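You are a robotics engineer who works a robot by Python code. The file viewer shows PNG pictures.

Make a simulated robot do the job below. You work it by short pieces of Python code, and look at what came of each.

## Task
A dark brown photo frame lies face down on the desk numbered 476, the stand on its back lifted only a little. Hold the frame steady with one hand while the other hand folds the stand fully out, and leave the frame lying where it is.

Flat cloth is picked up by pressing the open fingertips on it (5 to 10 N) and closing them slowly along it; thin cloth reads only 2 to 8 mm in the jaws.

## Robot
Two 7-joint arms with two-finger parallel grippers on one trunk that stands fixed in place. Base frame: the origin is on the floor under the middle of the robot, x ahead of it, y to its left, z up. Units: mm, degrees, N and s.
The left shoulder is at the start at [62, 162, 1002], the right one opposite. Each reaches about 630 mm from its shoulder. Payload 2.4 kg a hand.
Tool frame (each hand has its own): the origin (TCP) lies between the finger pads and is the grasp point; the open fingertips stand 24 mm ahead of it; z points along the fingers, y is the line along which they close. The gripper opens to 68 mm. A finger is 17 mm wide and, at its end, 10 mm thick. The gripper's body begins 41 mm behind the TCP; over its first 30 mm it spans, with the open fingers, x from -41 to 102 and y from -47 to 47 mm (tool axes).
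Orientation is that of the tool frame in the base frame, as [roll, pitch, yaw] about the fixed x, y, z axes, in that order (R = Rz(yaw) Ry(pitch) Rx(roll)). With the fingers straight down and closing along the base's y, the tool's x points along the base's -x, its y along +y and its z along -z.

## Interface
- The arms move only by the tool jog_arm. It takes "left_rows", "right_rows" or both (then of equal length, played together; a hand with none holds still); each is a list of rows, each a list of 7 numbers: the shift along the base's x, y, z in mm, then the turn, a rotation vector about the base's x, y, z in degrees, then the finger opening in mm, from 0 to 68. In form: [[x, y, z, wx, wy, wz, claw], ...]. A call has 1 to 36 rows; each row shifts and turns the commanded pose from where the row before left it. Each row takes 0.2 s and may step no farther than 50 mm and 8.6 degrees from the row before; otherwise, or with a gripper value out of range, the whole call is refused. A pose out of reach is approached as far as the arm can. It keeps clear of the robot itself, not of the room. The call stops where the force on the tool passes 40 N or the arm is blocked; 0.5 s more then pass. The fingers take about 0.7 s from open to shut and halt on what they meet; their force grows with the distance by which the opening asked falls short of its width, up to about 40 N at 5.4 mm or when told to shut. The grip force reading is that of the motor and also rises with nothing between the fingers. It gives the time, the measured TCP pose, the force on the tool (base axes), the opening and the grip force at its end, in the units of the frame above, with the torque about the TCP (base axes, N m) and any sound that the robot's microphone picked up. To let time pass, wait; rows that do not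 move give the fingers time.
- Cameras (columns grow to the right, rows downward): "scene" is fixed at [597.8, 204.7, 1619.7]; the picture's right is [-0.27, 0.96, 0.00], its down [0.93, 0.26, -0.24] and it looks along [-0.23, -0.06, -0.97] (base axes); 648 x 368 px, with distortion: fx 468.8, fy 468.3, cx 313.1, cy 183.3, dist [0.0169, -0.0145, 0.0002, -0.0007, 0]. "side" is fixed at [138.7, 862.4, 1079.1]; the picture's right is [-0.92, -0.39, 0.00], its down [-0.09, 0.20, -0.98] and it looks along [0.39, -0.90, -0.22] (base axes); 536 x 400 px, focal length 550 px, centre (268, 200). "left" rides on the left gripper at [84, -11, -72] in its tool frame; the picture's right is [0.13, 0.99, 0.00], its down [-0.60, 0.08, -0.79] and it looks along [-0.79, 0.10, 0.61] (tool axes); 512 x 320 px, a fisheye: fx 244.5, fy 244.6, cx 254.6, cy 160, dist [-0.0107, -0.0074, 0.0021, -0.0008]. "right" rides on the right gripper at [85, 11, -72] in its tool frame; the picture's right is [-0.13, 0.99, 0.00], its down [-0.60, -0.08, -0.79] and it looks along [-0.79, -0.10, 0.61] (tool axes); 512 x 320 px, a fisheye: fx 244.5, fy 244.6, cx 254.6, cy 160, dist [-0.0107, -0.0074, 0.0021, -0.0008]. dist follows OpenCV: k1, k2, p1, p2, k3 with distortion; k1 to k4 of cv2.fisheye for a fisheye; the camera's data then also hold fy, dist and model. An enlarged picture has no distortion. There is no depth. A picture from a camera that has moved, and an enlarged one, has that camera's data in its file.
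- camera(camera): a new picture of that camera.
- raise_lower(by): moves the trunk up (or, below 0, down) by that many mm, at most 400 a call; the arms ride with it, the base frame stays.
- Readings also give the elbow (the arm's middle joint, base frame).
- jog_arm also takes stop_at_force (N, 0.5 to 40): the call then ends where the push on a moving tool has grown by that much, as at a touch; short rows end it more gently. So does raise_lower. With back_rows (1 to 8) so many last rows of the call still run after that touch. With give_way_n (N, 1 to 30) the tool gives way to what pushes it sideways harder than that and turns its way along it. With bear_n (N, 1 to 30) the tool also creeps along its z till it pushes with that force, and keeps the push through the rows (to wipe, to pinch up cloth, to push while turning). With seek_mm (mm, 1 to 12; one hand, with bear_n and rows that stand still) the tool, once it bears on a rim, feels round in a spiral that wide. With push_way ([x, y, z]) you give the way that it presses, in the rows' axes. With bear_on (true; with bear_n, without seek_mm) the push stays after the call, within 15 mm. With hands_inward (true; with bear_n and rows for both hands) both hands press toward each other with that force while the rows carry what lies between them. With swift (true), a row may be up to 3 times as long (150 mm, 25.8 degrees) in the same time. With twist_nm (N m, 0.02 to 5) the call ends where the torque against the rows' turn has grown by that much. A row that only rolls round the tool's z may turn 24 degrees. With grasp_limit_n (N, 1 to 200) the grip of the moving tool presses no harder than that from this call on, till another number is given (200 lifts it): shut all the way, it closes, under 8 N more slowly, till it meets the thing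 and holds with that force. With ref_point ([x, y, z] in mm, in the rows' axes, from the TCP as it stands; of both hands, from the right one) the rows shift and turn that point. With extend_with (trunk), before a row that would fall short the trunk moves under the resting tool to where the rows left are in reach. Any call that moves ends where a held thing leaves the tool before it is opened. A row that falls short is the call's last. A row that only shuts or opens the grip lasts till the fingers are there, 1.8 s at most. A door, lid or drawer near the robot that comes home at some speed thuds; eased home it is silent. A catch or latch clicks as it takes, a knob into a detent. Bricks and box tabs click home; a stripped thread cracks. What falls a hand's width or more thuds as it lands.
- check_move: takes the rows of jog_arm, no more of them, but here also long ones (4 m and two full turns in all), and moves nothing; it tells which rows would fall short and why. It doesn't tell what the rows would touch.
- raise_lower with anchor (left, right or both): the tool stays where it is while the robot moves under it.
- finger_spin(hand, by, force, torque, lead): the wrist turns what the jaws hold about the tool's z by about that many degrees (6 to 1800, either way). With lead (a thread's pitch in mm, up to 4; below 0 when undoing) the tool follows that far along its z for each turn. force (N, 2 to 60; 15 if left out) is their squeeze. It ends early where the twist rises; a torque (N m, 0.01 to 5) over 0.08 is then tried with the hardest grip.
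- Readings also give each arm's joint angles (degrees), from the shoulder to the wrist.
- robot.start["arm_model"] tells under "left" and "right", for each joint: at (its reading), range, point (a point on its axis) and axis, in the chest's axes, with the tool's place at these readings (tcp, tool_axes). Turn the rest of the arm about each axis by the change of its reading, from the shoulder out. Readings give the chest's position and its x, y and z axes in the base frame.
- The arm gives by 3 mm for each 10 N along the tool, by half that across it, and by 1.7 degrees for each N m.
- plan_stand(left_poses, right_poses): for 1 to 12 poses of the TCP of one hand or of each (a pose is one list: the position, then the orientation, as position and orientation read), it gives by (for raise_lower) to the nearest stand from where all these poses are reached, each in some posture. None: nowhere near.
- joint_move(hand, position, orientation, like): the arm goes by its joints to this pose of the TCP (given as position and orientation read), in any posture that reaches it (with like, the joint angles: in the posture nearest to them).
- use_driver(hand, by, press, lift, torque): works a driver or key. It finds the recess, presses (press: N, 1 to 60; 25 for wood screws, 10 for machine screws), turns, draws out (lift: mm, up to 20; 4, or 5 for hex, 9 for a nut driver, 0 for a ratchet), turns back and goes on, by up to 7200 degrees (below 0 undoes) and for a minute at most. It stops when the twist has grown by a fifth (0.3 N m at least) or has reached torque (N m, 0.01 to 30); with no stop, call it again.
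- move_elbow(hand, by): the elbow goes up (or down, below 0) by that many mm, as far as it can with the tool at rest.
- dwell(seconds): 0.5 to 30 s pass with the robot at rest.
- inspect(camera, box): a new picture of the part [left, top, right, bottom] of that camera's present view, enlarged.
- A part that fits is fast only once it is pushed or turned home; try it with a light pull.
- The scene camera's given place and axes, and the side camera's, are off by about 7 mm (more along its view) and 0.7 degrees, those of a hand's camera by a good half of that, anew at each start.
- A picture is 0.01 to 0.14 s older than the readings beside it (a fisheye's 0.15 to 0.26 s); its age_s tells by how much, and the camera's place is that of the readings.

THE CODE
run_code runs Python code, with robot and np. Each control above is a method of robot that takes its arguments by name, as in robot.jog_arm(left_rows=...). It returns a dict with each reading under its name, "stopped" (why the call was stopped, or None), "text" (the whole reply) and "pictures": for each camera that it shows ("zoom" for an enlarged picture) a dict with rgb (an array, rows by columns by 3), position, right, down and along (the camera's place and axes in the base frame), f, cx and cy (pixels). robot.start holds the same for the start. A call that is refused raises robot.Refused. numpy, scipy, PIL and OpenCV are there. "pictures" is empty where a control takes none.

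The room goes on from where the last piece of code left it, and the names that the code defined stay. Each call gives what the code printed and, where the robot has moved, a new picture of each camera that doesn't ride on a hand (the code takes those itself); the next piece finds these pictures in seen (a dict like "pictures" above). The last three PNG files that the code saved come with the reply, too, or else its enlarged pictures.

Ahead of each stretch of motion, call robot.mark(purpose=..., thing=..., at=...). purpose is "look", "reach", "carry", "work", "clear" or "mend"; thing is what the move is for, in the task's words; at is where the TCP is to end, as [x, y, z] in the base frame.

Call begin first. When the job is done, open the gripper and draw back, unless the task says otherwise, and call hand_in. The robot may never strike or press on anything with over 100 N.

Request:
begin()

```text
The code runs in /workdir/runs/start0.
clock: 0.0
left_position: [330.3, 326.2, 1036.5]
left_orientation: [-179.9, -0.1, -179.9]
left_ft_force: [0.3, 0.1, 0.6]
left_moment: [0.01, -0.02, 0.0]
left_width: 67.8
left_grasp_force: 0.0
left_joint angles: [160.0, 65.1, -120.9, 87.3, 112.4, -115.7, 20.7]
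left_elbow: [138.1, 366.5, 1100.6]
right_position: [377.7, -5.3, 1059.7]
right_orientation: [-179.9, -0.2, 180.0]
right_ft_force: [-0.5, 0.8, 0.0]
right_moment: [0.02, -0.02, 0.03]
right_width: 67.9
right_grasp_force: 0.1
right_joint angles: [129.3, 9.4, -78.2, 66.7, -67.9, 115.2, -114.6]
right_elbow: [268.5, -177.5, 1126.4]
trunk travel left (down, up): [-217.0, 632.0]
chest position: [47.8, 1.9, 1004.6]
chest axes: [[0.9844, 0.0, -0.176], [-0.0004, 1.0, -0.002], [0.176, 0.002, 0.9844]]
at 0 s; pictures: scene, side
```

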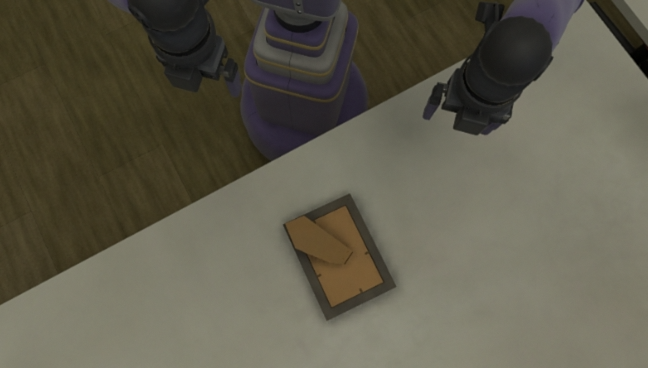

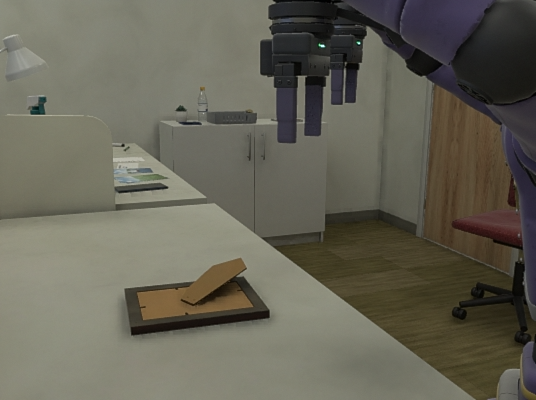

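```python
from PIL import Image
import json
print(robot.start.keys())
print(robot.start['arm_model'])
a=robot.inspect(camera='scene',box=[270,180,410,330])
b=robot.inspect(camera='side',box=[110,240,290,350])
for n,r in (('a',a),('b',b)):
    p=r['pictures']['zoom']; print({k:v for k,v in p.items() if k!='rgb'},p['rgb'].shape)
    Image.fromarray(p['rgb']).save(n+'.png')
l=robot.camera(camera='left'); Image.fromarray(l['pictures']['left']['rgb']).save('l.png')
print({k:v for k,v in l['pictures']['left'].items() if k!='rgb'})
```

```text
dict_keys(['stopped', 'text', 'clock', 'left_position', 'left_orientation', 'left_ft_force', 'left_moment', 'left_width', 'left_grasp_force', 'left_joint angles', 'left_elbow', 'right_position', 'right_orientation', 'right_ft_force', 'right_moment', 'right_width', 'right_grasp_force', 'right_joint angles', 'right_elbow', 'trunk travel left (down, up)', 'chest position', 'chest axes', 'pictures', 'arm_model'])
{'left': {'at': [159.99, 65.09, -120.85, 87.28, 112.43, -115.69, 20.7], 'range': [[-66.0, 170.0], [-23.0, 147.0], [-147.0, 147.0], [2.0, 144.0], [-164.0, 164.0], [-115.0, 115.0], [-172.0, 172.0]], 'point': [[14.7, 99.1, -0.1], [14.6, 160.2, 0.0], [24.8, 225.3, 28.6], [68.1, 367.5, 109.9], [124.0, 369.1, 160.5], [236.8, 321.2, 247.2], [246.7, 321.4, 193.1]], 'axis': [[0.0004, -1.0, -0.002], [-0.9414, -0.001, 0.3373], [-0.1417, -0.9062, -0.3983], [0.6512, 0.2177, -0.727], [-0.7514, 0.319, -0.5776], [-0.3466, -0.9357, -0.0659], [-0.1802, -0.0025, 0.9836]], 'slides': [False, False, False, False, False, False, False], 'tcp': [266.7, 321.7, 83.9], 'tool_axes': [[-0.9836, -0.0008, -0.1802], [-0.0012, 1.0, 0.0024], [0.1802, 0.0025, -0.9836]]}, 'right': {'at': [129.26, 9.39, -78.18, 66.7, -67.89, 115.18, -114.63], 'range': [[-66.0, 170.0], [-23.0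, 147.0], [-147.0, 147.0], [2.0, 144.0], [-164.0, 164.0], [-115.0, 115.0], [-172.0, 172.0]], 'point': [[14.7, -103.1, -0.5], [14.8, -164.2, -0.6], [69.3, -176.0, 44.4], [196.5, -178.2, 156.4], [235.6, -134.1, 203.4], [279.7, -10.7, 276.7], [289.6, -10.6, 222.6]], 'axis': [[0.0004, -1.0, -0.002], [0.637, 0.0017, -0.7709], [0.7606, -0.164, 0.6281], [-0.6491, -0.2038, 0.7329], [0.2937, 0.8216, 0.4886], [-0.8944, 0.4165, -0.1628], [0.1803, 0.0027, -0.9836]], 'slides': [False, False, False, False, False, False, False], 'tcp': [309.7, -10.3, 113.4], 'tool_axes': [[-0.9836, -0.0003, -0.1803], [-0.0008, 1.0, 0.0026], [0.1803, 0.0027, -0.9836]]}}
{'position': array([ 597.8,  204.7, 1619.7]), 'right': array([-0.2715,  0.9624,  0.    ]), 'down': array([ 0.9348,  0.2637, -0.238 ]), 'along': array([-0.2291, -0.0646, -0.9713]), 'f': 1163.4, 'cx': 257.2, 'cy': 8.1, 'age_s': 0.034} (372, 648, 3)
{'position': array([ 138.7,  862.4, 1079.1]), 'right': array([-0.9188, -0.3947,  0.    ]), 'down': array([-0.0852,  0.1983, -0.9764]), 'along': array([ 0.3854, -0.8971, -0.2158]), 'f': 1636.3, 'cx': 470.5, 'cy': -82.9, 'age_s': 0.028} (400, 536, 3)
{'position': array([ 245.7,  314.1, 1109.3]), 'right': array([-1.297e-01,  9.916e-01, -3.000e-04]), 'down': array([0.6046, 0.0794, 0.7926]), 'along': array([ 0.7859,  0.1025, -0.6099]), 'f': 244.5, 'cx': 254.6, 'cy': 160.0, 'fy': 244.6, 'dist': array([-0.0107, -0.0074,  0.0021, -0.0008]), 'model': 'fisheye', 'age_s': 0.231}
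at 0 s; pictures: a.png, b.png, l.png
```

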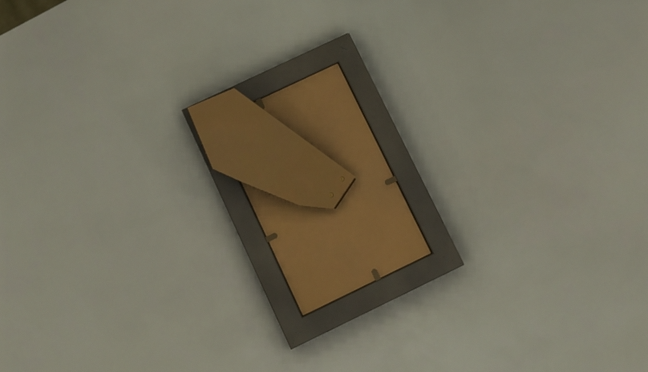

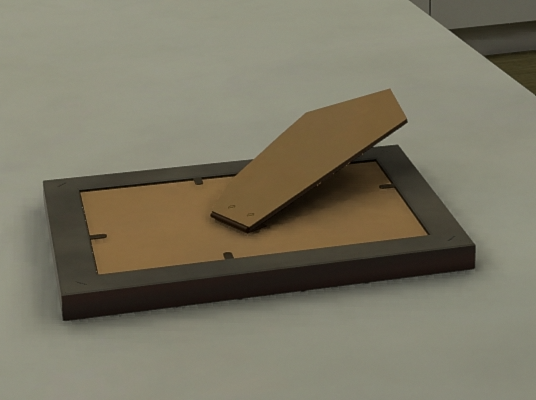

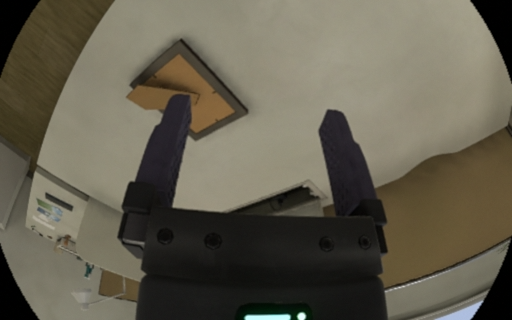

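```python
A=a['pictures']['zoom'];B=b['pictures']['zoom']
c=robot.inspect(camera='scene',box=[275,205,365,275])
d=robot.inspect(camera='side',box=[170,250,260,317])
C=c['pictures']['zoom'];D=d['pictures']['zoom']
def sv(p,n,s=2):
    im=Image.fromarray(p['rgb']); im=im.resize((int(im.width*s),int(im.height*s)),Image.LANCZOS); im.save(n)
    print(n,{k:v for k,v in p.items() if k!='rgb'},p['rgb'].shape)
sv(C,'c.png');sv(D,'d.png')
r=robot.camera(camera='right');Rr=r['pictures']['right']; sv(Rr,'r.png')
```

```text
c.png {'position': array([ 597.8,  204.7, 1619.7]), 'right': array([-0.2715,  0.9624,  0.    ]), 'down': array([ 0.9348,  0.2637, -0.238 ]), 'along': array([-0.2291, -0.0646, -0.9713]), 'f': 2491.7, 'cx': 287.2, 'cy': -115.3, 'age_s': 0.034} (372, 648, 3)
d.png {'position': array([ 138.7,  862.4, 1079.1]), 'right': array([-0.9188, -0.3947,  0.    ]), 'down': array([-0.0852,  0.1983, -0.9764]), 'along': array([ 0.3854, -0.8971, -0.2158]), 'f': 3272.6, 'cx': 583.6, 'cy': -297.3, 'age_s': 0.028} (400, 536, 3)
r.png {'position': array([ 293.7,    4.8, 1130.9]), 'right': array([ 0.1289,  0.9917, -0.001 ]), 'down': array([ 0.6041, -0.0777,  0.7931]), 'along': array([ 0.7865, -0.1028, -0.609 ]), 'f': 244.5, 'cx': 254.6, 'cy': 160.0, 'fy': 244.6, 'dist': array([-0.0107, -0.0074,  0.0021, -0.0008]), 'model': 'fisheye', 'age_s': 0.177} (320, 512, 3)
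at 0 s; pictures: c.png, d.png, r.png
```

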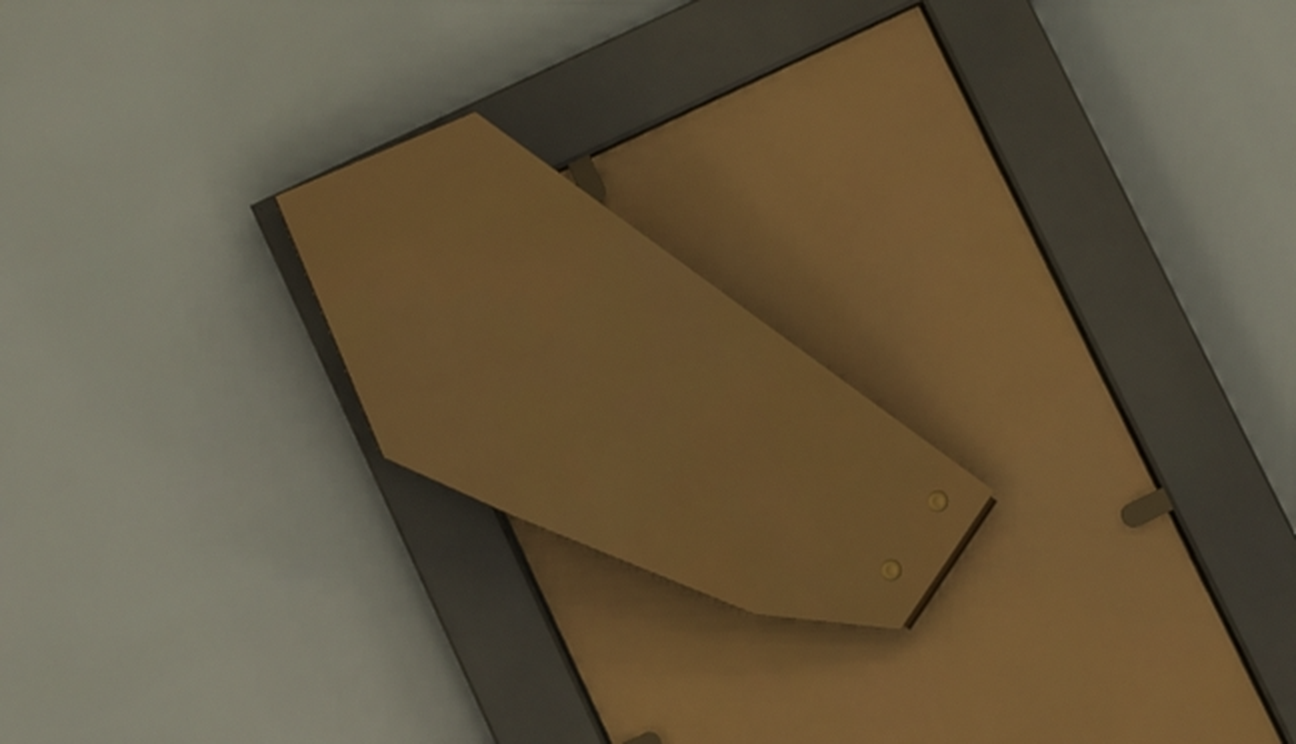

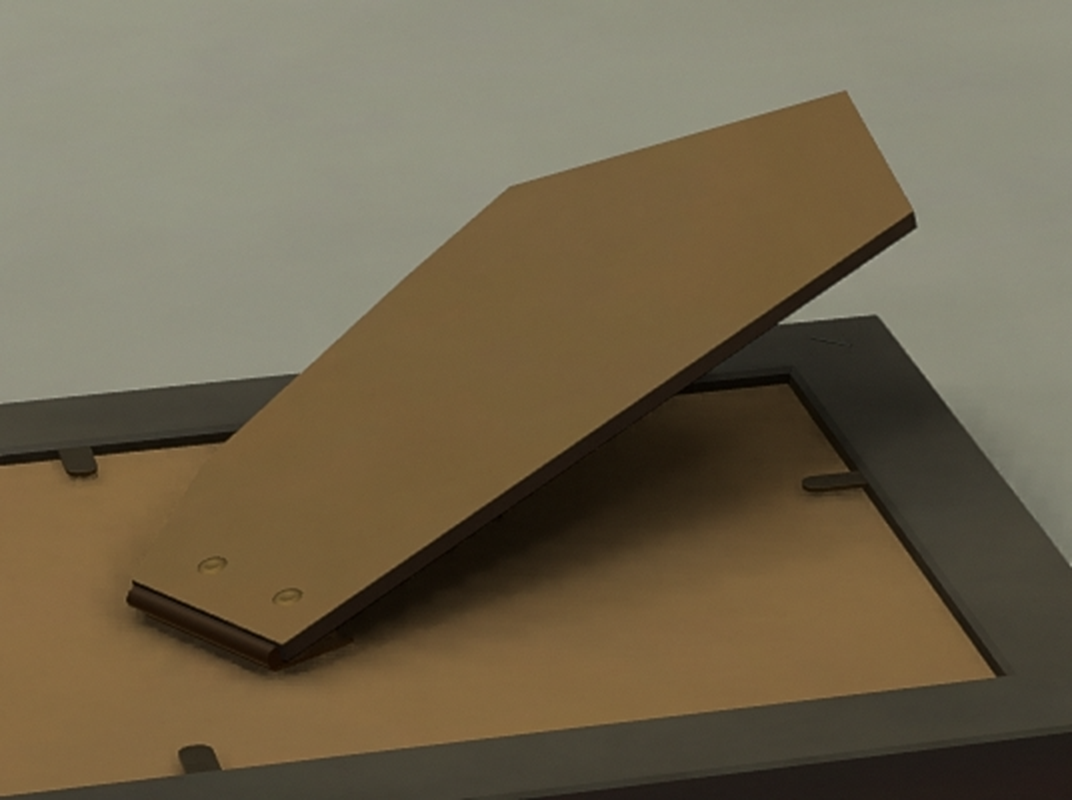

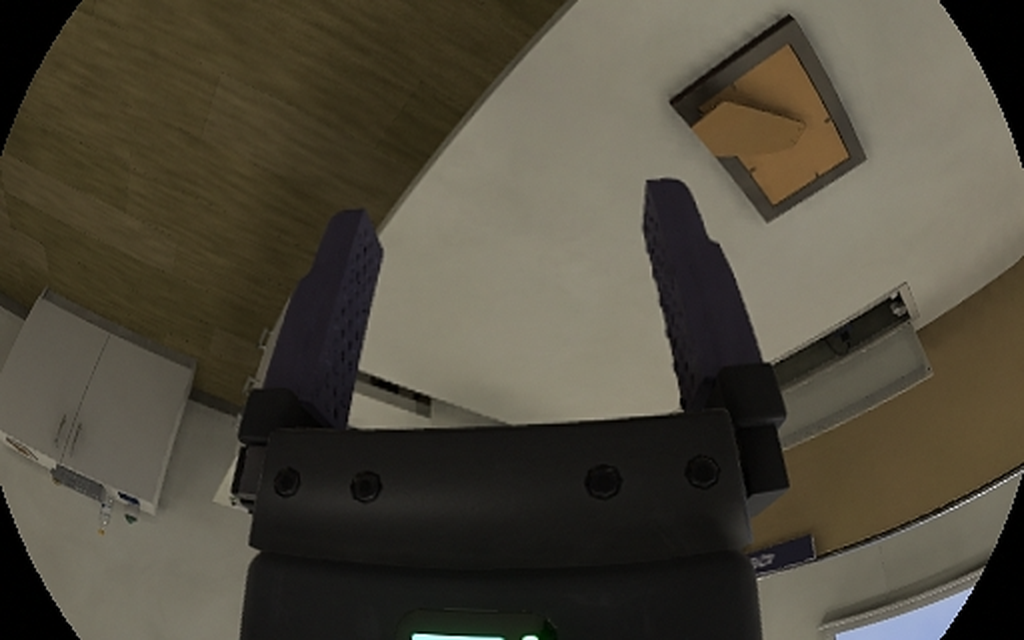

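```python
np.set_printoptions(precision=1,suppress=True)
def ray(p,u,v,s=1):
    u=(u+0.5)/s-0.5;v=(v+0.5)/s-0.5
    d=p['along']+p['right']*(u-p['cx'])/p['f']+p['down']*(v-p['cy'])/p['f']
    return np.array(p['position'],float),d/np.linalg.norm(d)
def tri(*rs):
    M=np.zeros((3,3));b=np.zeros(3)
    for o,d in rs:
        P=np.eye(3)-np.outer(d,d);M+=P;b+=P@o
    x=np.linalg.solve(M,b)
    return x,np.array([np.linalg.norm(np.cross(x-o,d)) for o,d in rs])
pts={'tip':((276,197),(847,91)),'sL':((476,112),(914,211)),'sR':((385,458),(511,186)),'hL':((992,495),(284,644)),'hR':((903,627),(133,580)),'rivL':((937,500),(287,597)),'rivR':((891,570),(212,565))}
P={}
for k,(u,v) in pts.items():
    P[k],e=tri(ray(C,*u,2),ray(D,*v,2));print(k,P[k],e)
pts={'fNR':((182,110),(398,145)),'fNL':((348,33),(476,245)),'fFL':((464,265),(62,296)),'fFR':((291,349),(43,181))}
for k,(u,v) in pts.items():
    P[k],e=tri(ray(A,*u),ray(B,*v));print(k,P[k],e)
E=robot.inspect(camera='right',box=[325,0,445,115])['pictures']['zoom'];sv(E,'e.png')
F=robot.inspect(camera='left',box=[115,30,260,150])['pictures']['zoom'];sv(F,'f.png')
G=robot.inspect(camera='right',box=[360,250,430,300])['pictures']['zoom'];sv(G,'g.png',1)
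```

```text
tip [494.4 126.  807.9] [5.9 5.9]
sL [471.4 153.5 803.6] [6.1 6.1]
sR [529.2 154.6 798.9] [5.5 5.5]
hL [505.4 253.  778.2] [5.3 5.3]
hR [530.7 244.4 778.5] [5.5 5.5]
rivL [509.4 244.5 780.1] [5.8 5.8]
rivR [522.5 240.  780.1] [5.6 5.6]
fNR [492.9 119.6 774.7] [6.3 6.3]
fNL [404.4 221.6 774.8] [6.4 6.4]
fFL [543.1 343.3 775.8] [4.7 4.7]
fFR [631.6 240.6 775.7] [4.9 4.9]
e.png {'position': array([ 293.7,    4.8, 1130.9]), 'right': array([ 0.1,  1. , -0. ]), 'down': array([ 0.6, -0.1,  0.8]), 'along': array([ 0.8, -0.1, -0.6]), 'f': 515.5, 'cx': -154.8, 'cy': 585.3, 'age_s': 0.177} (512, 512, 3)
f.png {'position': array([ 245.7,  314.1, 1109.3]), 'right': array([-0.1,  1. , -0. ]), 'down': array([0.6, 0.1, 0.8]), 'along': array([ 0.8,  0.1, -0.6]), 'f': 674.3, 'cx': 495.4, 'cy': 500.3, 'age_s': 0.231} (512, 512, 3)
g.png {'position': array([ 293.7,    4.8, 1130.9]), 'right': array([ 0.1,  1. , -0. ]), 'down': array([ 0.6, -0.1,  0.8]), 'along': array([ 0.8, -0.1, -0.6]), 'f': 909.1, 'cx': -442.7, 'cy': -313.8, 'age_s': 0.177} (512, 512, 3)
at 0 s; pictures: e.png, f.png, g.png
```

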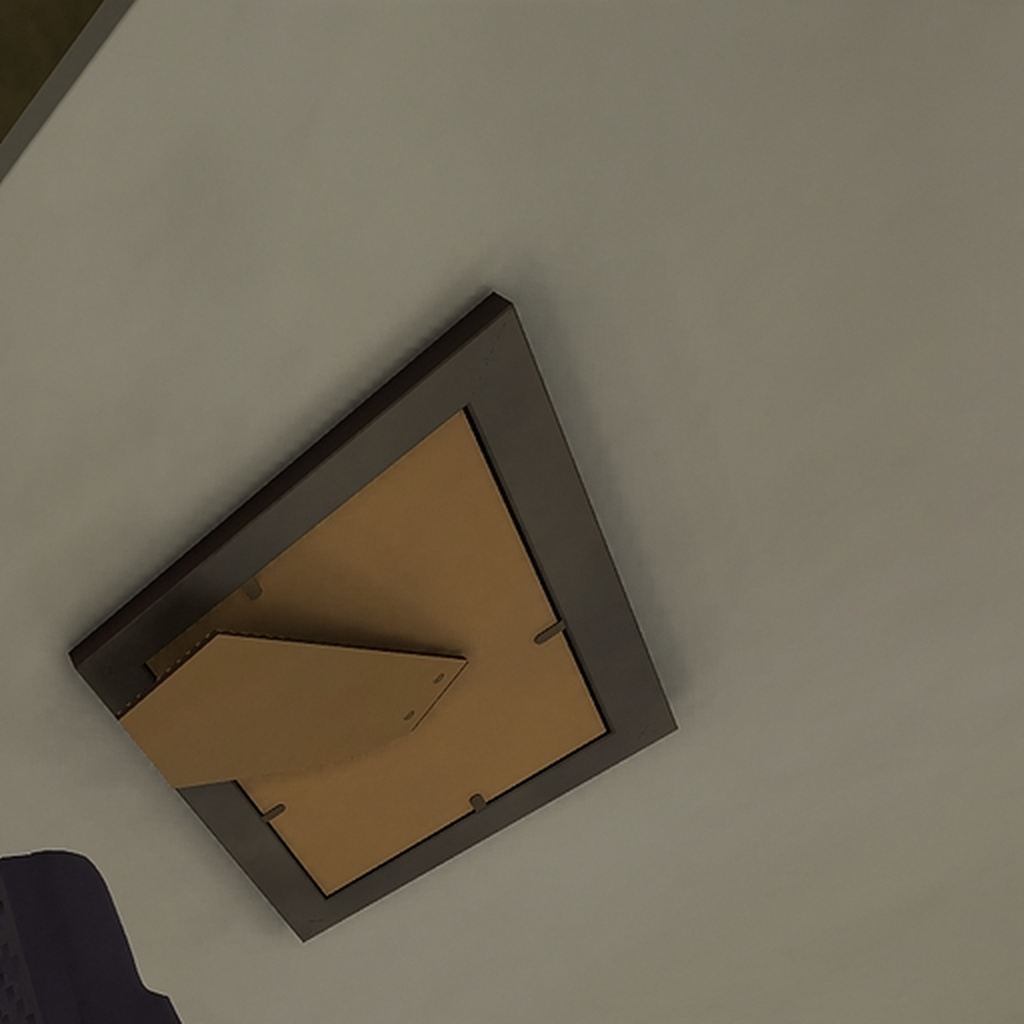

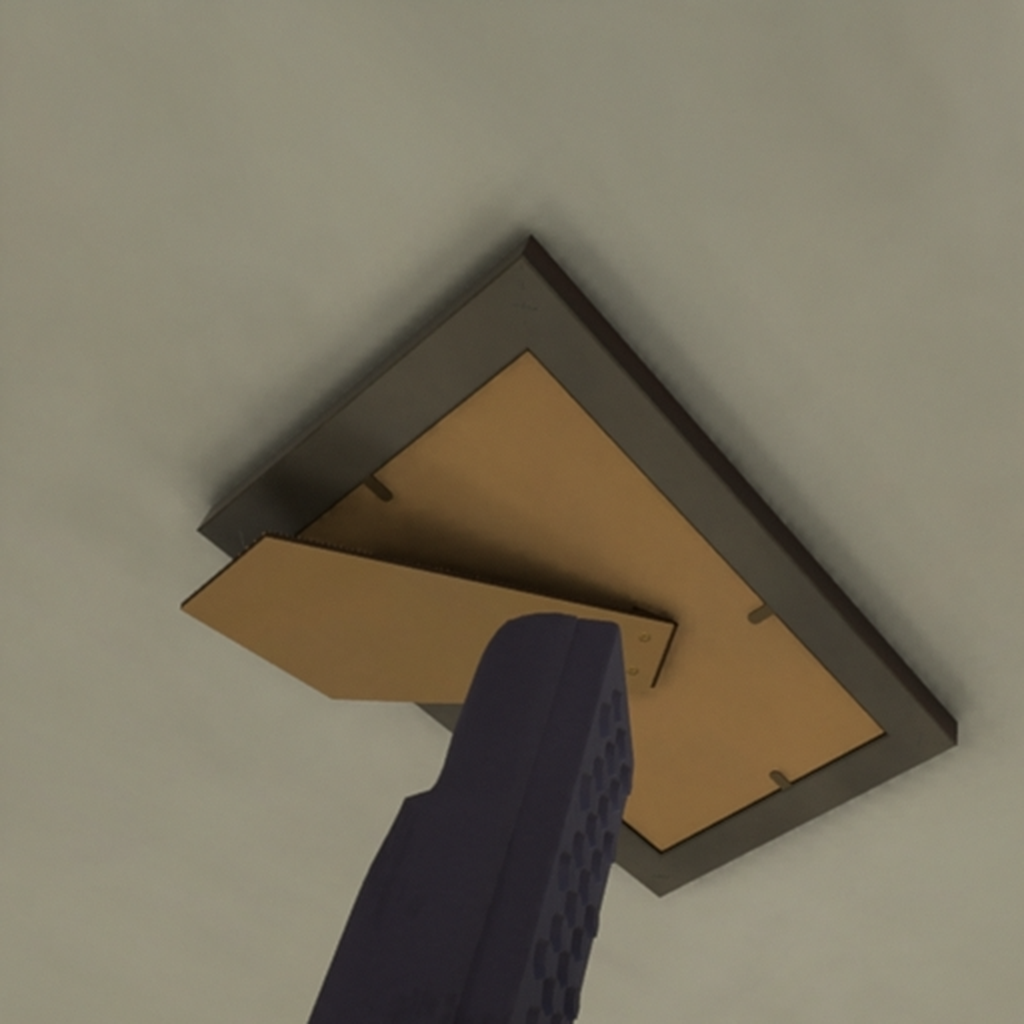

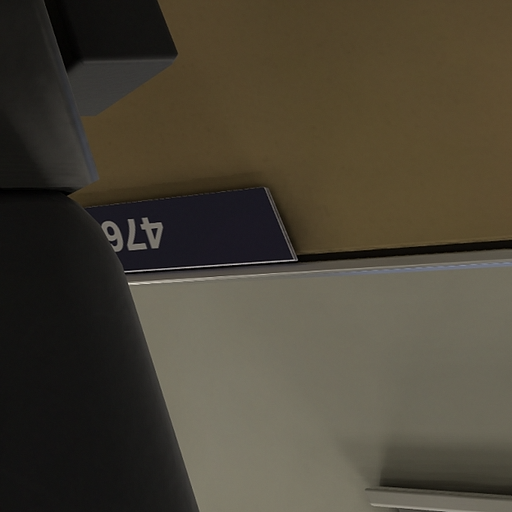

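```python
from scipy.optimize import least_squares
from scipy.spatial.transform import Rotation as Rot
obs=[]
def add(cam,p,s,d):
    for k,(u,v) in d.items(): obs.append((cam,p,k,(u+.5)/s-.5,(v+.5)/s-.5))
add('scene',C,2,{'tip':(276,197),'sL':(476,112),'sR':(385,458),'hL':(992,495),'hR':(903,627),'rivL':(937,500),'rivR':(891,570)})
add('side',D,2,{'tip':(847,91),'sL':(914,211),'sR':(511,186),'hL':(284,644),'hR':(133,580),'rivL':(287,597),'rivR':(212,565),'fNR':(877,315)})
add('scene',A,1,{'fNR':(182,110),'fNL':(348,33),'fFL':(464,265),'fFR':(291,349)})
add('side',B,1,{'fNL':(476,245),'fFL':(62,296),'fFR':(43,181)})
add('right',E,2,{'tip':(119,719),'sL':(218,633),'sR':(177,789),'hL':(465,660),'hR':(412,730),'rivL':(438,678),'rivR':(408,716),'fNR':(76,668),'fNL':(513,304),'fFL':(678,727),'fFR':(304,941)})
add('left',F,2,{'tip':(182,607),'sL':(267,536),'sR':(332,698),'hL':(673,625),'hR':(651,686),'rivL':(644,638),'rivR':(633,671),'fNR':(198,530),'fNL':(526,254),'fFL':(957,744),'fFR':(660,896)})
names=list(P.keys());cams=['scene','side','left','right']
def proj(p,X,dc=None):
    Rm=np.array([p['right'],p['down'],p['along']])
    q=Rm@(np.array(X)-p['position'])
    if dc is not None: q=Rot.from_rotvec(np.radians(dc[3:])).apply(q-dc[:3])
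    return np.array([p['cx']+p['f']*q[0]/q[2],p['cy']+p['f']*q[1]/q[2]])
extra=[]
def fit():
    def res(x):
        X=dict(zip(names,x[:3*len(names)].reshape(-1,3)));dc=dict(zip(cams,x[3*len(names):].reshape(-1,6)))
        r=[]
        for cam,p,k,u,v in obs: r+=list((proj(p,X[k],dc[cam])-[u,v])/1.0)
        for c in cams:
            s=1 if c in('scene','side') else .55
            r+=list(dc[c]/(np.array([4,4,6,.4,.4,.4])*s))
        z=[X[k][2] for k in('fNR','fNL','fFL','fFR')]
        r+=list((z-np.mean(z))/0.2)
        for f in extra: r+=list(f(X))
        return np.array(r)
    s=least_squares(res,np.r_[np.array([P[k] for k in names]).ravel(),np.zeros(24)])
    cov=np.linalg.inv(s.jac.T@s.jac);sd=np.sqrt(np.diag(cov))
    X=dict(zip(names,s.x[:3*len(names)].reshape(-1,3)));dc=dict(zip(cams,s.x[3*len(names):].reshape(-1,6)))
    for i,k in enumerate(names):print(k,X[k],sd[3*i:3*i+3])
    print(dc,s.cost,np.abs(s.fun).max())
    return X,dc
X,dc=fit()
print(np.linalg.norm(X['fNR']-X['fNL']),np.linalg.norm(X['fFL']-X['fNL']))
h=X['hR']-X['hL'];h[2]=0;h/=np.linalg.norm(h);H=(X['hR']+X['hL'])/2
u=np.array([h[1],-h[0],0]);print(h*100,u*100,np.degrees(np.arctan2(u[1],u[0])))
for k in names: d=X[k]-H;print(k,np.array([d@u,d@h,d[2]]),np.degrees(np.arctan2(d[2],d@u)))
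```

```text
tip [495.2 123.5 801.2] [2.4 1.8 2.8]
sL [472.4 150.9 796.8] [2.3 1.8 2.8]
sR [530.4 152.  792.1] [2.5 1.8 2.8]
hL [507.  250.2 770.7] [2.4 1.8 2.9]
hR [532.4 241.9 771. ] [2.5 1.8 2.9]
rivL [511.1 241.9 772.7] [2.4 1.8 2.9]
rivR [524.3 237.3 772.7] [2.5 1.8 2.9]
fNR [494.  116.8 767.8] [2.4 1.9 2.9]
fNL [405.  219.8 767.8] [2.1 1.7 2.9]
fFL [545.4 340.9 767.9] [2.6 2.  2.9]
fFR [634.1 237.9 767.9] [3.  1.9 2.9]
{'scene': array([-0.5,  2.4,  6.1,  0.4,  0. , -0.1]), 'side': array([ 2.3,  1.1, -6.1,  0.2, -0.2,  0.4]), 'left': array([-1. , -0.7, -1.8, -0.2, -0. ,  0.1]), 'right': array([ 0.8,  1.7,  0.6,  0.1,  0.1, -0.1])} 12.730430196568358 1.2332321008704525
136.1138028611502 185.40530648785307
[ 95.  -31.3   0. ] [-31.3 -95.    0. ] -108.20998973941632
tip [124.1  15.1  30.3] 13.742451523966412
sL [105.2 -15.2  25.9] 13.851103697468982
sR [86.  39.6 21.2] 13.872762840296666
hL [ -0.  -13.3  -0.2] -90.00000000001138
hR [-0.  13.3  0.2] 90.00000000001117
rivL [ 6.6 -6.8  1.9] 15.629801280700544
rivR [6.9 7.1 1.9] 15.313777813227366
fNR [130.8  16.   -3. ] -1.3254428310639228
fNL [  60.8 -100.7   -3.1] -2.875969121286647
fFL [-98.2  -5.3  -3. ] -178.26442864627893
fFR [-28.  111.2  -3. ] -173.92992569308882
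at 0 s; pictures: none, as the robot has not moved
```

```python
sv(robot.inspect(camera='side',box=[230,0,400,150])['pictures']['zoom'],'g.png',2)
sv(robot.inspect(camera='left',box=[150,70,205,115])['pictures']['zoom'],'h.png',1.5)
ez=np.array([0,0,1.])
def Rxz(x,z): return Rot.from_matrix(np.array([x,np.cross(z,x),z]).T)
def RR(p):
    p=np.radians(p);return Rxz(-u*np.sin(p)+ez*np.cos(p),-u*np.cos(p)-ez*np.sin(p))
t=np.radians(18);RL=Rxz(-h*np.cos(t)-ez*np.sin(t),h*np.sin(t)-ez*np.cos(t))
av=(X['fNL']-X['fNR']);av/=np.linalg.norm(av);bv=(X['fFR']-X['fNR']);bv/=np.linalg.norm(bv)
hold=X['fNR']+98*av+10*bv
Lpre=hold+ez*(25.4+22)
Rpre=X['tip']+u*45+ez*12
st=robot.start
def pose(s,hand): return np.array(s[hand+'_position'],float),Rot.from_euler('xyz',s[hand+'_orientation'],degrees=True)
def rows(ps,Rs,ws):
    return [[*map(float,ps[i+1]-ps[i]),*map(float,np.degrees((Rs[i+1]*Rs[i].inv()).as_rotvec())),float(ws[i+1])] for i in range(len(ps)-1)]
def path(p0,R0,p1,R1,n,w0,w1,via=None):
    s=np.linspace(0,1,n+1);s=0.5*s+0.5*(3*s**2-2*s**3)
    via=(p0+p1)/2 if via is None else via
    ps=[(1-k)**2*p0+2*k*(1-k)*via+k*k*p1 for k in s]
    rv=(R1*R0.inv()).as_rotvec()
    return rows(ps,[Rot.from_rotvec(rv*k)*R0 for k in s],[w0+(w1-w0)*min(1,k*1.5) for k in s])
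pl,Rl=pose(st,'left');pr,Rr0=pose(st,'right')
lr=path(pl,Rl,Lpre,RL,20,68,0,via=Lpre+np.array([-15,25,140]))
rr=path(pr,Rr0,Rpre,RR(25),20,68,0,via=Rpre+u*60+ez*110)
print(hold,Lpre,Rpre,np.degrees((RR(25)*Rr0.inv()).magnitude()))
print(robot.check_move(left_rows=lr,right_rows=rr)['text'])
Hh=H.copy();Hh[2]=768
def arc(th,r=112,p=25):
    th=np.radians(th);c=Hh+15*h+r*(u*np.cos(th)+ez*np.sin(th))
    return c-RR(p).apply([8.5,0,24])
ps=[Rpre]+[arc(k) for k in (10,20,30,40,50,60,70,80,90)]
ar=rows(ps,[RR(25)]*len(ps),[0]*len(ps))
print(robot.check_move(left_rows=lr+[[0]*7]*len(ar),right_rows=rr+ar)['text'])
```

```text
g.png {'position': array([ 138.7,  862.4, 1079.1]), 'right': array([-0.9, -0.4,  0. ]), 'down': array([-0.1,  0.2, -1. ]), 'along': array([ 0.4, -0.9, -0.2]), 'f': 1465.3, 'cx': 142.7, 'cy': 533.3, 'age_s': 0.028} (400, 536, 3)
h.png {'position': array([ 245.7,  314.1, 1109.3]), 'right': array([-0.1,  1. , -0. ]), 'down': array([0.6, 0.1, 0.8]), 'along': array([ 0.8,  0.1, -0.6]), 'f': 1868.5, 'cx': 901.4, 'cy': 819.9, 'age_s': 0.231} (512, 512, 3)
[437.5 197.5 767.8] [437.5 197.5 815.2] [481.2  80.8 813.2] 120.70667086645183
every row is in reach
right hand would fall short: row 28, 29 (row 28: the arm is stretched; short by 5.0 mm and 0.0 degrees; the last pose is in reach with the trunk moved by -100.0 mm; with extend_with the robot looks for a place from which the rows are in reach)
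at 0 s; pictures: scene, side, g.png, h.png
```

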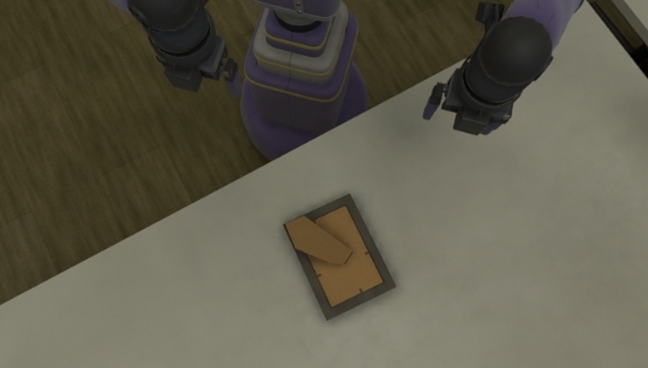

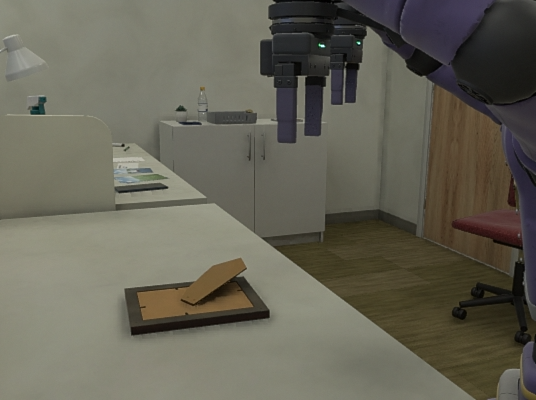

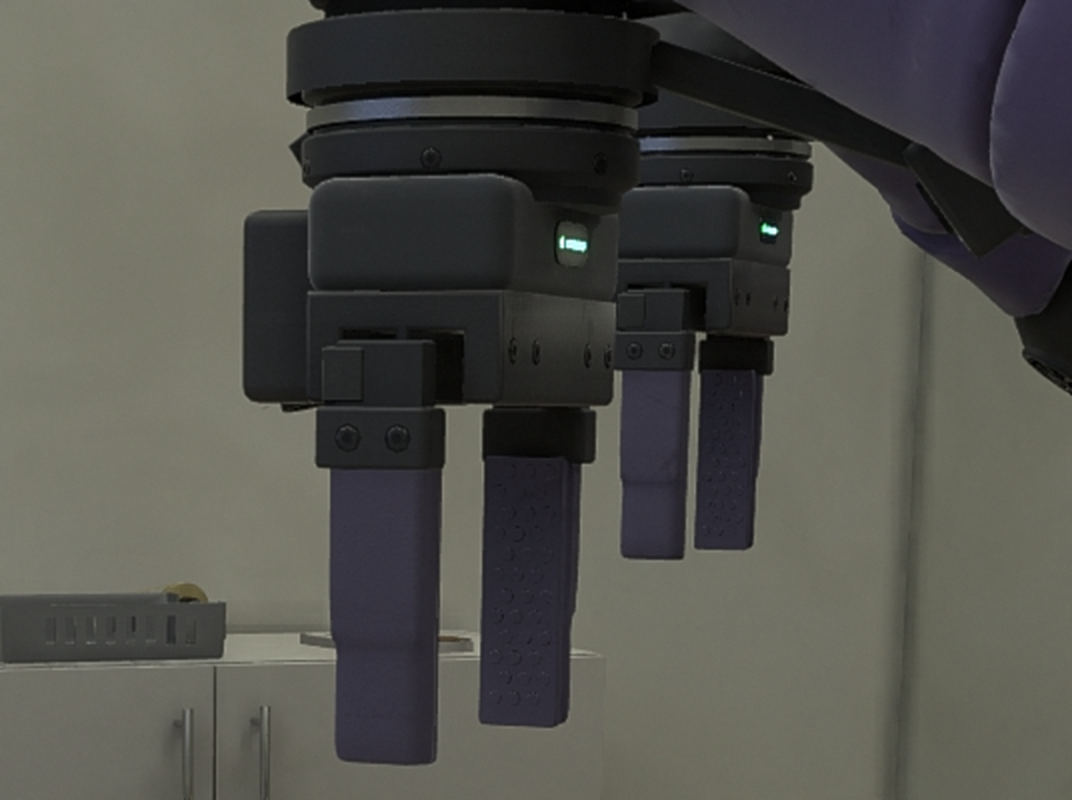

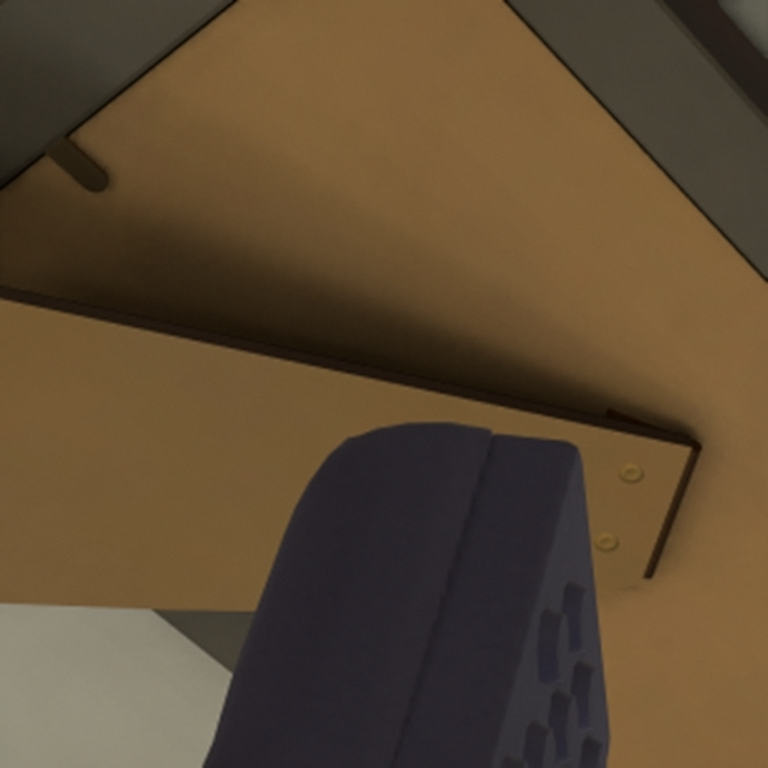

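```python
robot.mark(purpose='reach',thing='photo frame and its stand',at=[float(v) for v in Lpre])
s=robot.jog_arm(left_rows=lr,right_rows=rr);print(s['text'])
L1=robot.camera(camera='left')['pictures']['left'];sv(L1,'l.png')
R1=robot.camera(camera='right')['pictures']['right'];sv(R1,'r.png')
S1=robot.inspect(camera='side',box=[170,210,330,330])['pictures']['zoom'];sv(S1,'s.png')
```

```text
clock: 5.3
left_position: [437.2, 194.9, 815.5]
left_orientation: [-180.0, 17.9, 161.9]
left_ft_force: [0.1, 0.6, -0.4]
left_moment: [0.0, -0.04, 0.03]
left_width: 0.0
left_grasp_force: 30.8
left_joint angles: [121.0, 53.4, -124.1, 104.0, 88.2, -55.1, 32.1]
left_elbow: [217.8, 341.2, 1044.6]
right_position: [478.7, 78.6, 811.9]
right_orientation: [179.7, -64.8, 72.1]
right_ft_force: [0.1, 0.3, 0.6]
right_moment: [-0.02, 0.0, 0.01]
right_width: 0.3
right_grasp_force: 30.8
right_joint angles: [83.8, 22.3, -92.4, 76.4, -56.8, 20.1, -51.3]
right_elbow: [285.3, -230.8, 936.1]
left joints allow a turn about the tool's z of: [200.0, -140.0]
right joints allow a turn about the tool's z of: [310.0, -130.0]
trunk travel left (down, up): [-217.0, 632.0]
chest position: [48.4, 1.6, 1003.1]
chest axes: [[0.9842, -0.0002, -0.1772], [0.0, 1.0, -0.0012], [0.1772, 0.0011, 0.9842]]
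l.png {'position': array([337.1, 216.3, 859.2]), 'right': array([ 0.2,  1. , -0. ]), 'down': array([ 0.3, -0. ,  0.9]), 'along': array([ 0.9, -0.2, -0.3]), 'f': 244.5, 'cx': 254.6, 'cy': 160.0, 'fy': 244.6, 'dist': array([-0., -0.,  0., -0.]), 'model': 'fisheye', 'age_s': 0.22} (320, 512, 3)
r.png {'position': array([480.2,  46.9, 919. ]), 'right': array([ 0.9, -0.4, -0.1]), 'down': array([-0.4, -0.9, -0.2]), 'along': array([-0. ,  0.2, -1. ]), 'f': 244.5, 'cx': 254.6, 'cy': 160.0, 'fy': 244.6, 'dist': array([-0., -0.,  0., -0.]), 'model': 'fisheye', 'age_s': 0.165} (320, 512, 3)
s.png {'position': array([ 138.7,  862.4, 1079.1]), 'right': array([-0.9, -0.4,  0. ]), 'down': array([-0.1,  0.2, -1. ]), 'along': array([ 0.4, -0.9, -0.2]), 'f': 1831.7, 'cx': 328.0, 'cy': -33.3, 'age_s': 0.05} (400, 536, 3)
at 5 s; pictures: scene, side, l.png, r.png, s.png
```

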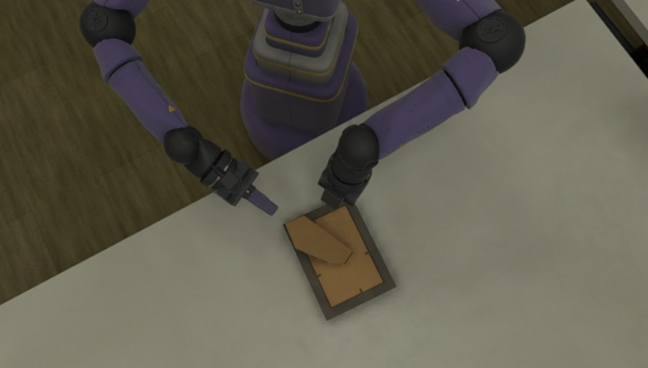

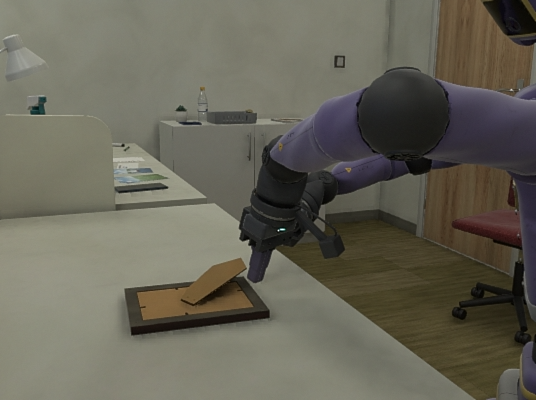

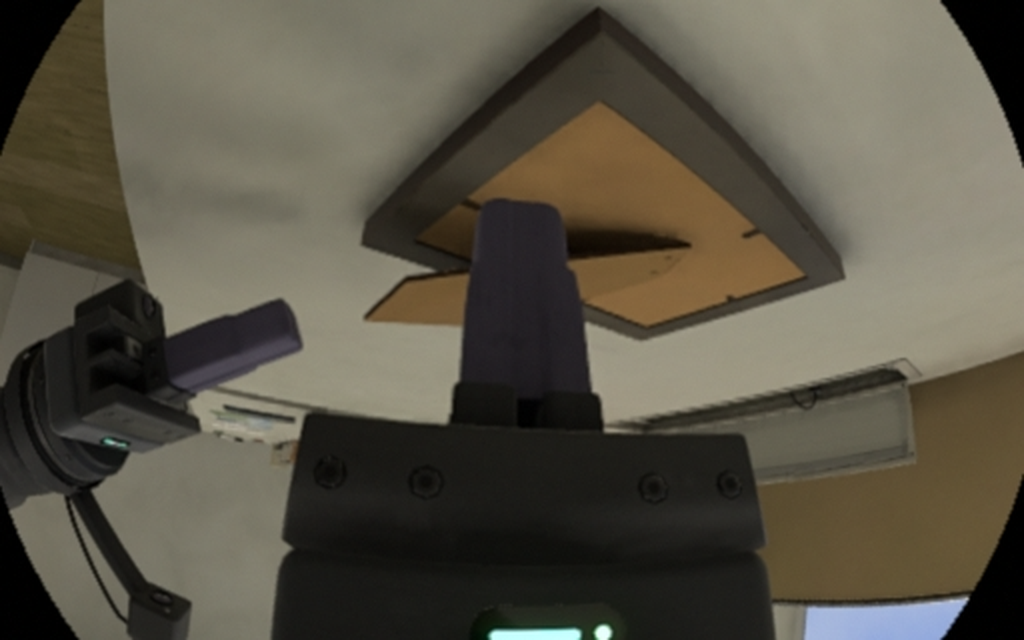

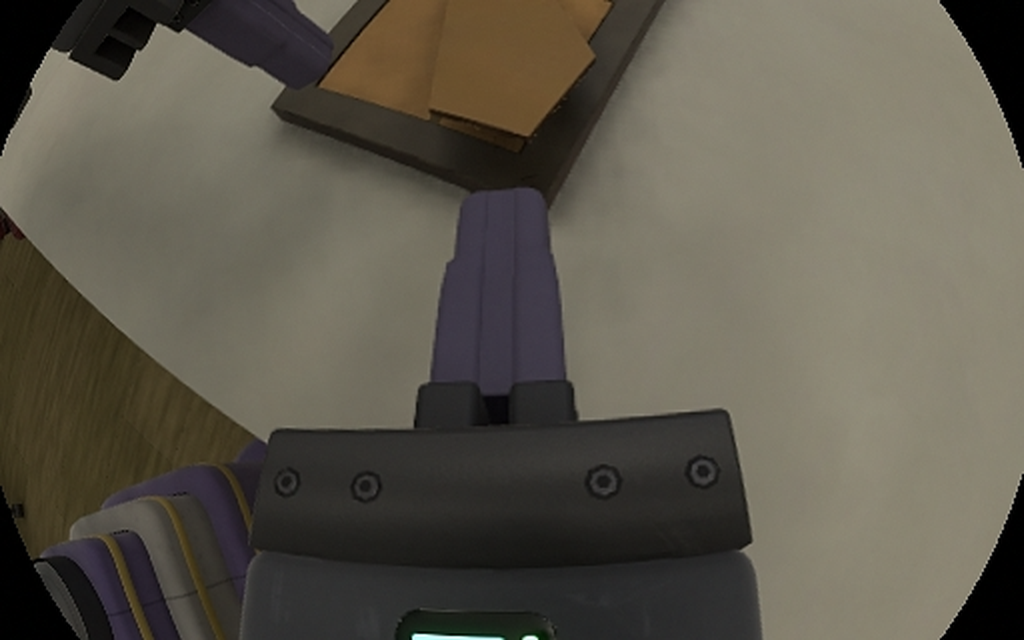

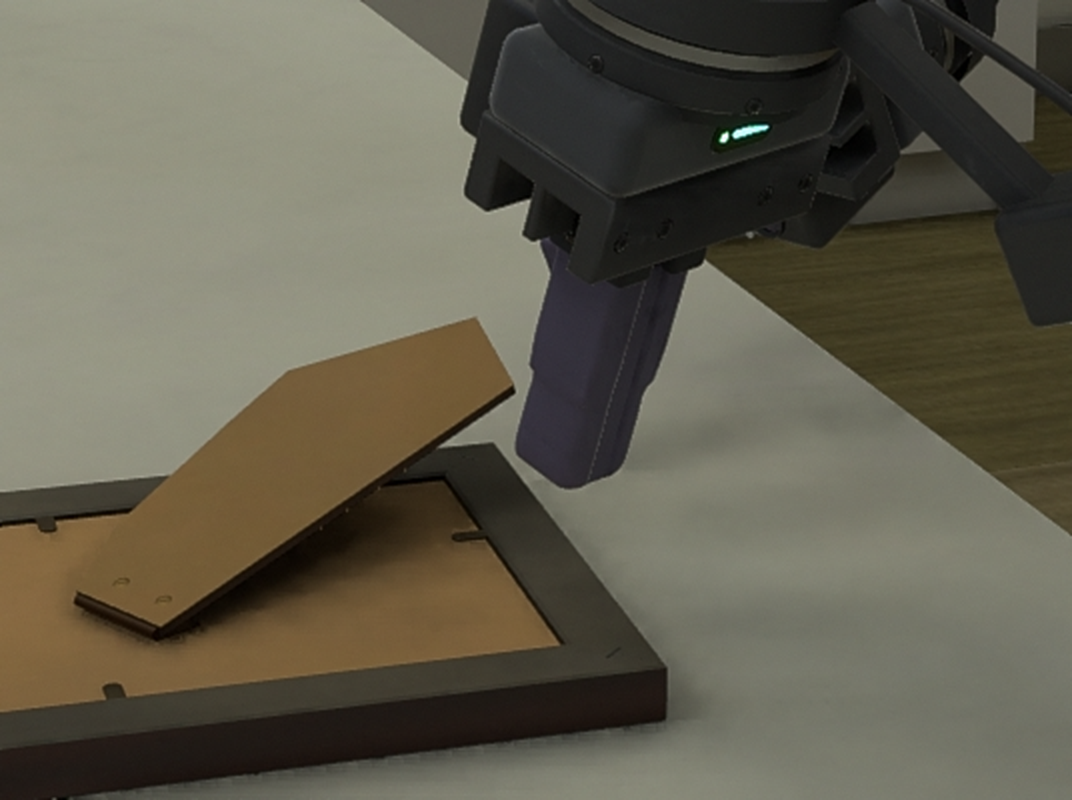

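```python
import cv2
def und(p,uu,vv,s=2):
    K=np.array([[p['f'],0,p['cx']],[0,p['fy'],p['cy']],[0,0,1]])
    n=cv2.fisheye.undistortPoints(np.array([[[(uu+.5)/s-.5,(vv+.5)/s-.5]]]),K,np.array(p['dist'],float))[0,0]
    return p['cx']+p['f']*n[0],p['cy']+p['f']*n[1]
for cam,p,dd in (('left',L1,{'tip':(365,320),'sL':(405,280),'fNR':(362,244),'fNL':(602,31),'fFL':(845,277),'fFR':(640,340),'hL':(690,247)}),('right',R1,{'tip':(528,136),'sL':(430,111),'sR':(595,56),'fNL':(271,107)})):
    for k,v in dd.items():
        q=und(p,*v);print(cam,k,proj(p,X[k],dc[cam])-q);obs.append((cam,p,k,*q))
X,dc=fit()
av=(X['fNL']-X['fNR']);av/=np.linalg.norm(av);bv=(X['fFR']-X['fNR']);bv/=np.linalg.norm(bv)
hold=X['fNR']+97*av+10*bv;print(hold)
```

```text
left tip [-1.3  4. ]
left sL [0.2 5.6]
left fNR [-1.3  4.1]
left fNL [1.  7.6]
left fFL [0.8 5. ]
left fFR [0.1 2.8]
left hL [-0.8  4.8]
right tip [-11.2   0.5]
right sL [-10.7  -1.5]
right sR [-10.7   0.1]
right fNL [-7.7  0.5]
tip [499.5 122.7 796.8] [0.8 0.8 1.2]
sL [476.4 150.1 792.2] [0.8 0.8 1.2]
sR [535.  151.4 787.5] [0.8 0.9 1.2]
hL [511.3 250.5 766. ] [0.8 1.  1.2]
hR [536.9 242.  766.3] [0.9 1.  1.2]
rivL [515.4 242.  768.1] [0.8 1.  1.2]
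rivR [528.7 237.4 768.1] [0.9 1.  1.2]
fNR [498.3 115.9 763.1] [0.8 0.9 1.2]
fNL [408.5 219.7 763.1] [0.8 0.9 1.2]
fFL [549.9 341.9 763.1] [1.  1.3 1.2]
fFR [639.5 238.1 763.1] [1.1 1.2 1.2]
{'scene': array([-1.3,  3.8,  3.3,  0.5,  0.1, -0. ]), 'side': array([  0.3,   3.3, -10. ,   0.2,  -0.2,   0.4]), 'left': array([-0.7,  0.6,  1.2, -0.3, -0. , -0. ]), 'right': array([-0.6,  2. ,  3.6,  0.1,  0.1, -0.1])} 18.209663193899758 1.665962067200814
[442.3 195.8 763.1]
at 5 s; pictures: none, as the robot has not moved
```

```python
pl,Rl=pose(s,'left')
tgt=hold+ez*25
robot.mark(purpose='reach',thing='photo frame',at=[float(v) for v in tgt])
dxy=(tgt-pl)[:2]/4
lr=[[float(dxy[0]),float(dxy[1]),-5,0,0,0,0]]*4+[[0,0,-1.5,0,0,0,0]]*9
s=robot.jog_arm(left_rows=lr,stop_at_force=3);print(s['text'])
if s['stopped'] and abs(s['left_position'][2]-tgt[2])<6:
    robot.mark(purpose='work',thing='photo frame (hold it steady)',at=[float(v) for v in s['left_position']])
    s=robot.jog_arm(left_rows=[[0,0,0,0,0,0,0]]*4,bear_n=15,bear_on=True,push_way=[0,0,-1]);print(s['text'])
S1=robot.inspect(camera='side',box=[170,220,330,340])['pictures']['zoom'];sv(S1,'s.png')
```

```text
clock: 8.1
left_position: [441.1, 196.6, 787.2]
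left_orientation: [-180.0, 17.9, 161.9]
left_ft_force: [-0.3, 0.4, 0.2]
left_moment: [0.01, 0.01, 0.02]
left_width: 0.0
left_grasp_force: 30.9
left_joint angles: [116.1, 52.0, -124.5, 101.3, 85.4, -51.3, 32.5]
left_elbow: [225.6, 336.4, 1033.4]
right_position: [478.9, 78.2, 812.4]
right_orientation: [179.7, -64.8, 72.0]
right_ft_force: [-0.2, -0.2, -0.7]
right_moment: [-0.01, 0.01, -0.04]
right_width: 0.3
right_grasp_force: 30.6
right_joint angles: [83.9, 22.4, -92.4, 76.5, -56.8, 20.1, -51.3]
right_elbow: [285.3, -230.8, 936.1]
left joints allow a turn about the tool's z of: [200.0, -140.0]
trunk travel left (down, up): [-217.0, 632.0]
chest position: [48.5, 1.6, 1003.1]
chest axes: [[0.9842, -0.0002, -0.1773], [0.0, 1.0, -0.0012], [0.1773, 0.0012, 0.9842]]
stopped in row 11 (left hand): the force on the tool changed by as much as was asked; the commanded pose now lies on the row's line, as far along as the tool got
clock: 9.1
left_position: [440.9, 196.4, 786.9]
left_orientation: [179.8, 18.3, 161.8]
left_ft_force: [0.9, 1.1, 13.8]
left_mean force: [1.16, 0.66, 13.32]
left_still pressing with: 15
left_moment: [0.0, 0.03, 0.05]
left_width: 0.0
left_grasp_force: 31.2
left_joint angles: [115.7, 51.9, -124.4, 101.0, 85.1, -51.0, 32.4]
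left_elbow: [223.1, 337.5, 1031.9]
right_position: [478.4, 78.1, 812.0]
right_orientation: [179.7, -64.8, 72.0]
right_ft_force: [-0.1, 0.4, 0.4]
right_mean force: [0.42, -0.01, -0.16]
right_moment: [-0.01, 0.0, 0.01]
right_width: 0.3
right_grasp_force: 31.2
right_joint angles: [83.6, 22.1, -92.0, 75.9, -56.6, 20.5, -51.8]
right_elbow: [284.9, -226.5, 936.3]
left joints allow a turn about the tool's z of: [200.0, -140.0]
trunk travel left (down, up): [-217.0, 632.0]
chest position: [48.0, -0.2, 1003.4]
chest axes: [[0.9845, 0.0, -0.1754], [-0.0001, 1.0, -0.0005], [0.1754, 0.0005, 0.9845]]
s.png {'position': array([ 138.7,  862.4, 1079.1]), 'right': array([-0.9, -0.4,  0. ]), 'down': array([-0.1,  0.2, -1. ]), 'along': array([ 0.4, -0.9, -0.2]), 'f': 1831.7, 'cx': 328.0, 'cy': -66.7, 'age_s': 0.037} (400, 536, 3)
at 9 s; pictures: scene, side, s.png
```

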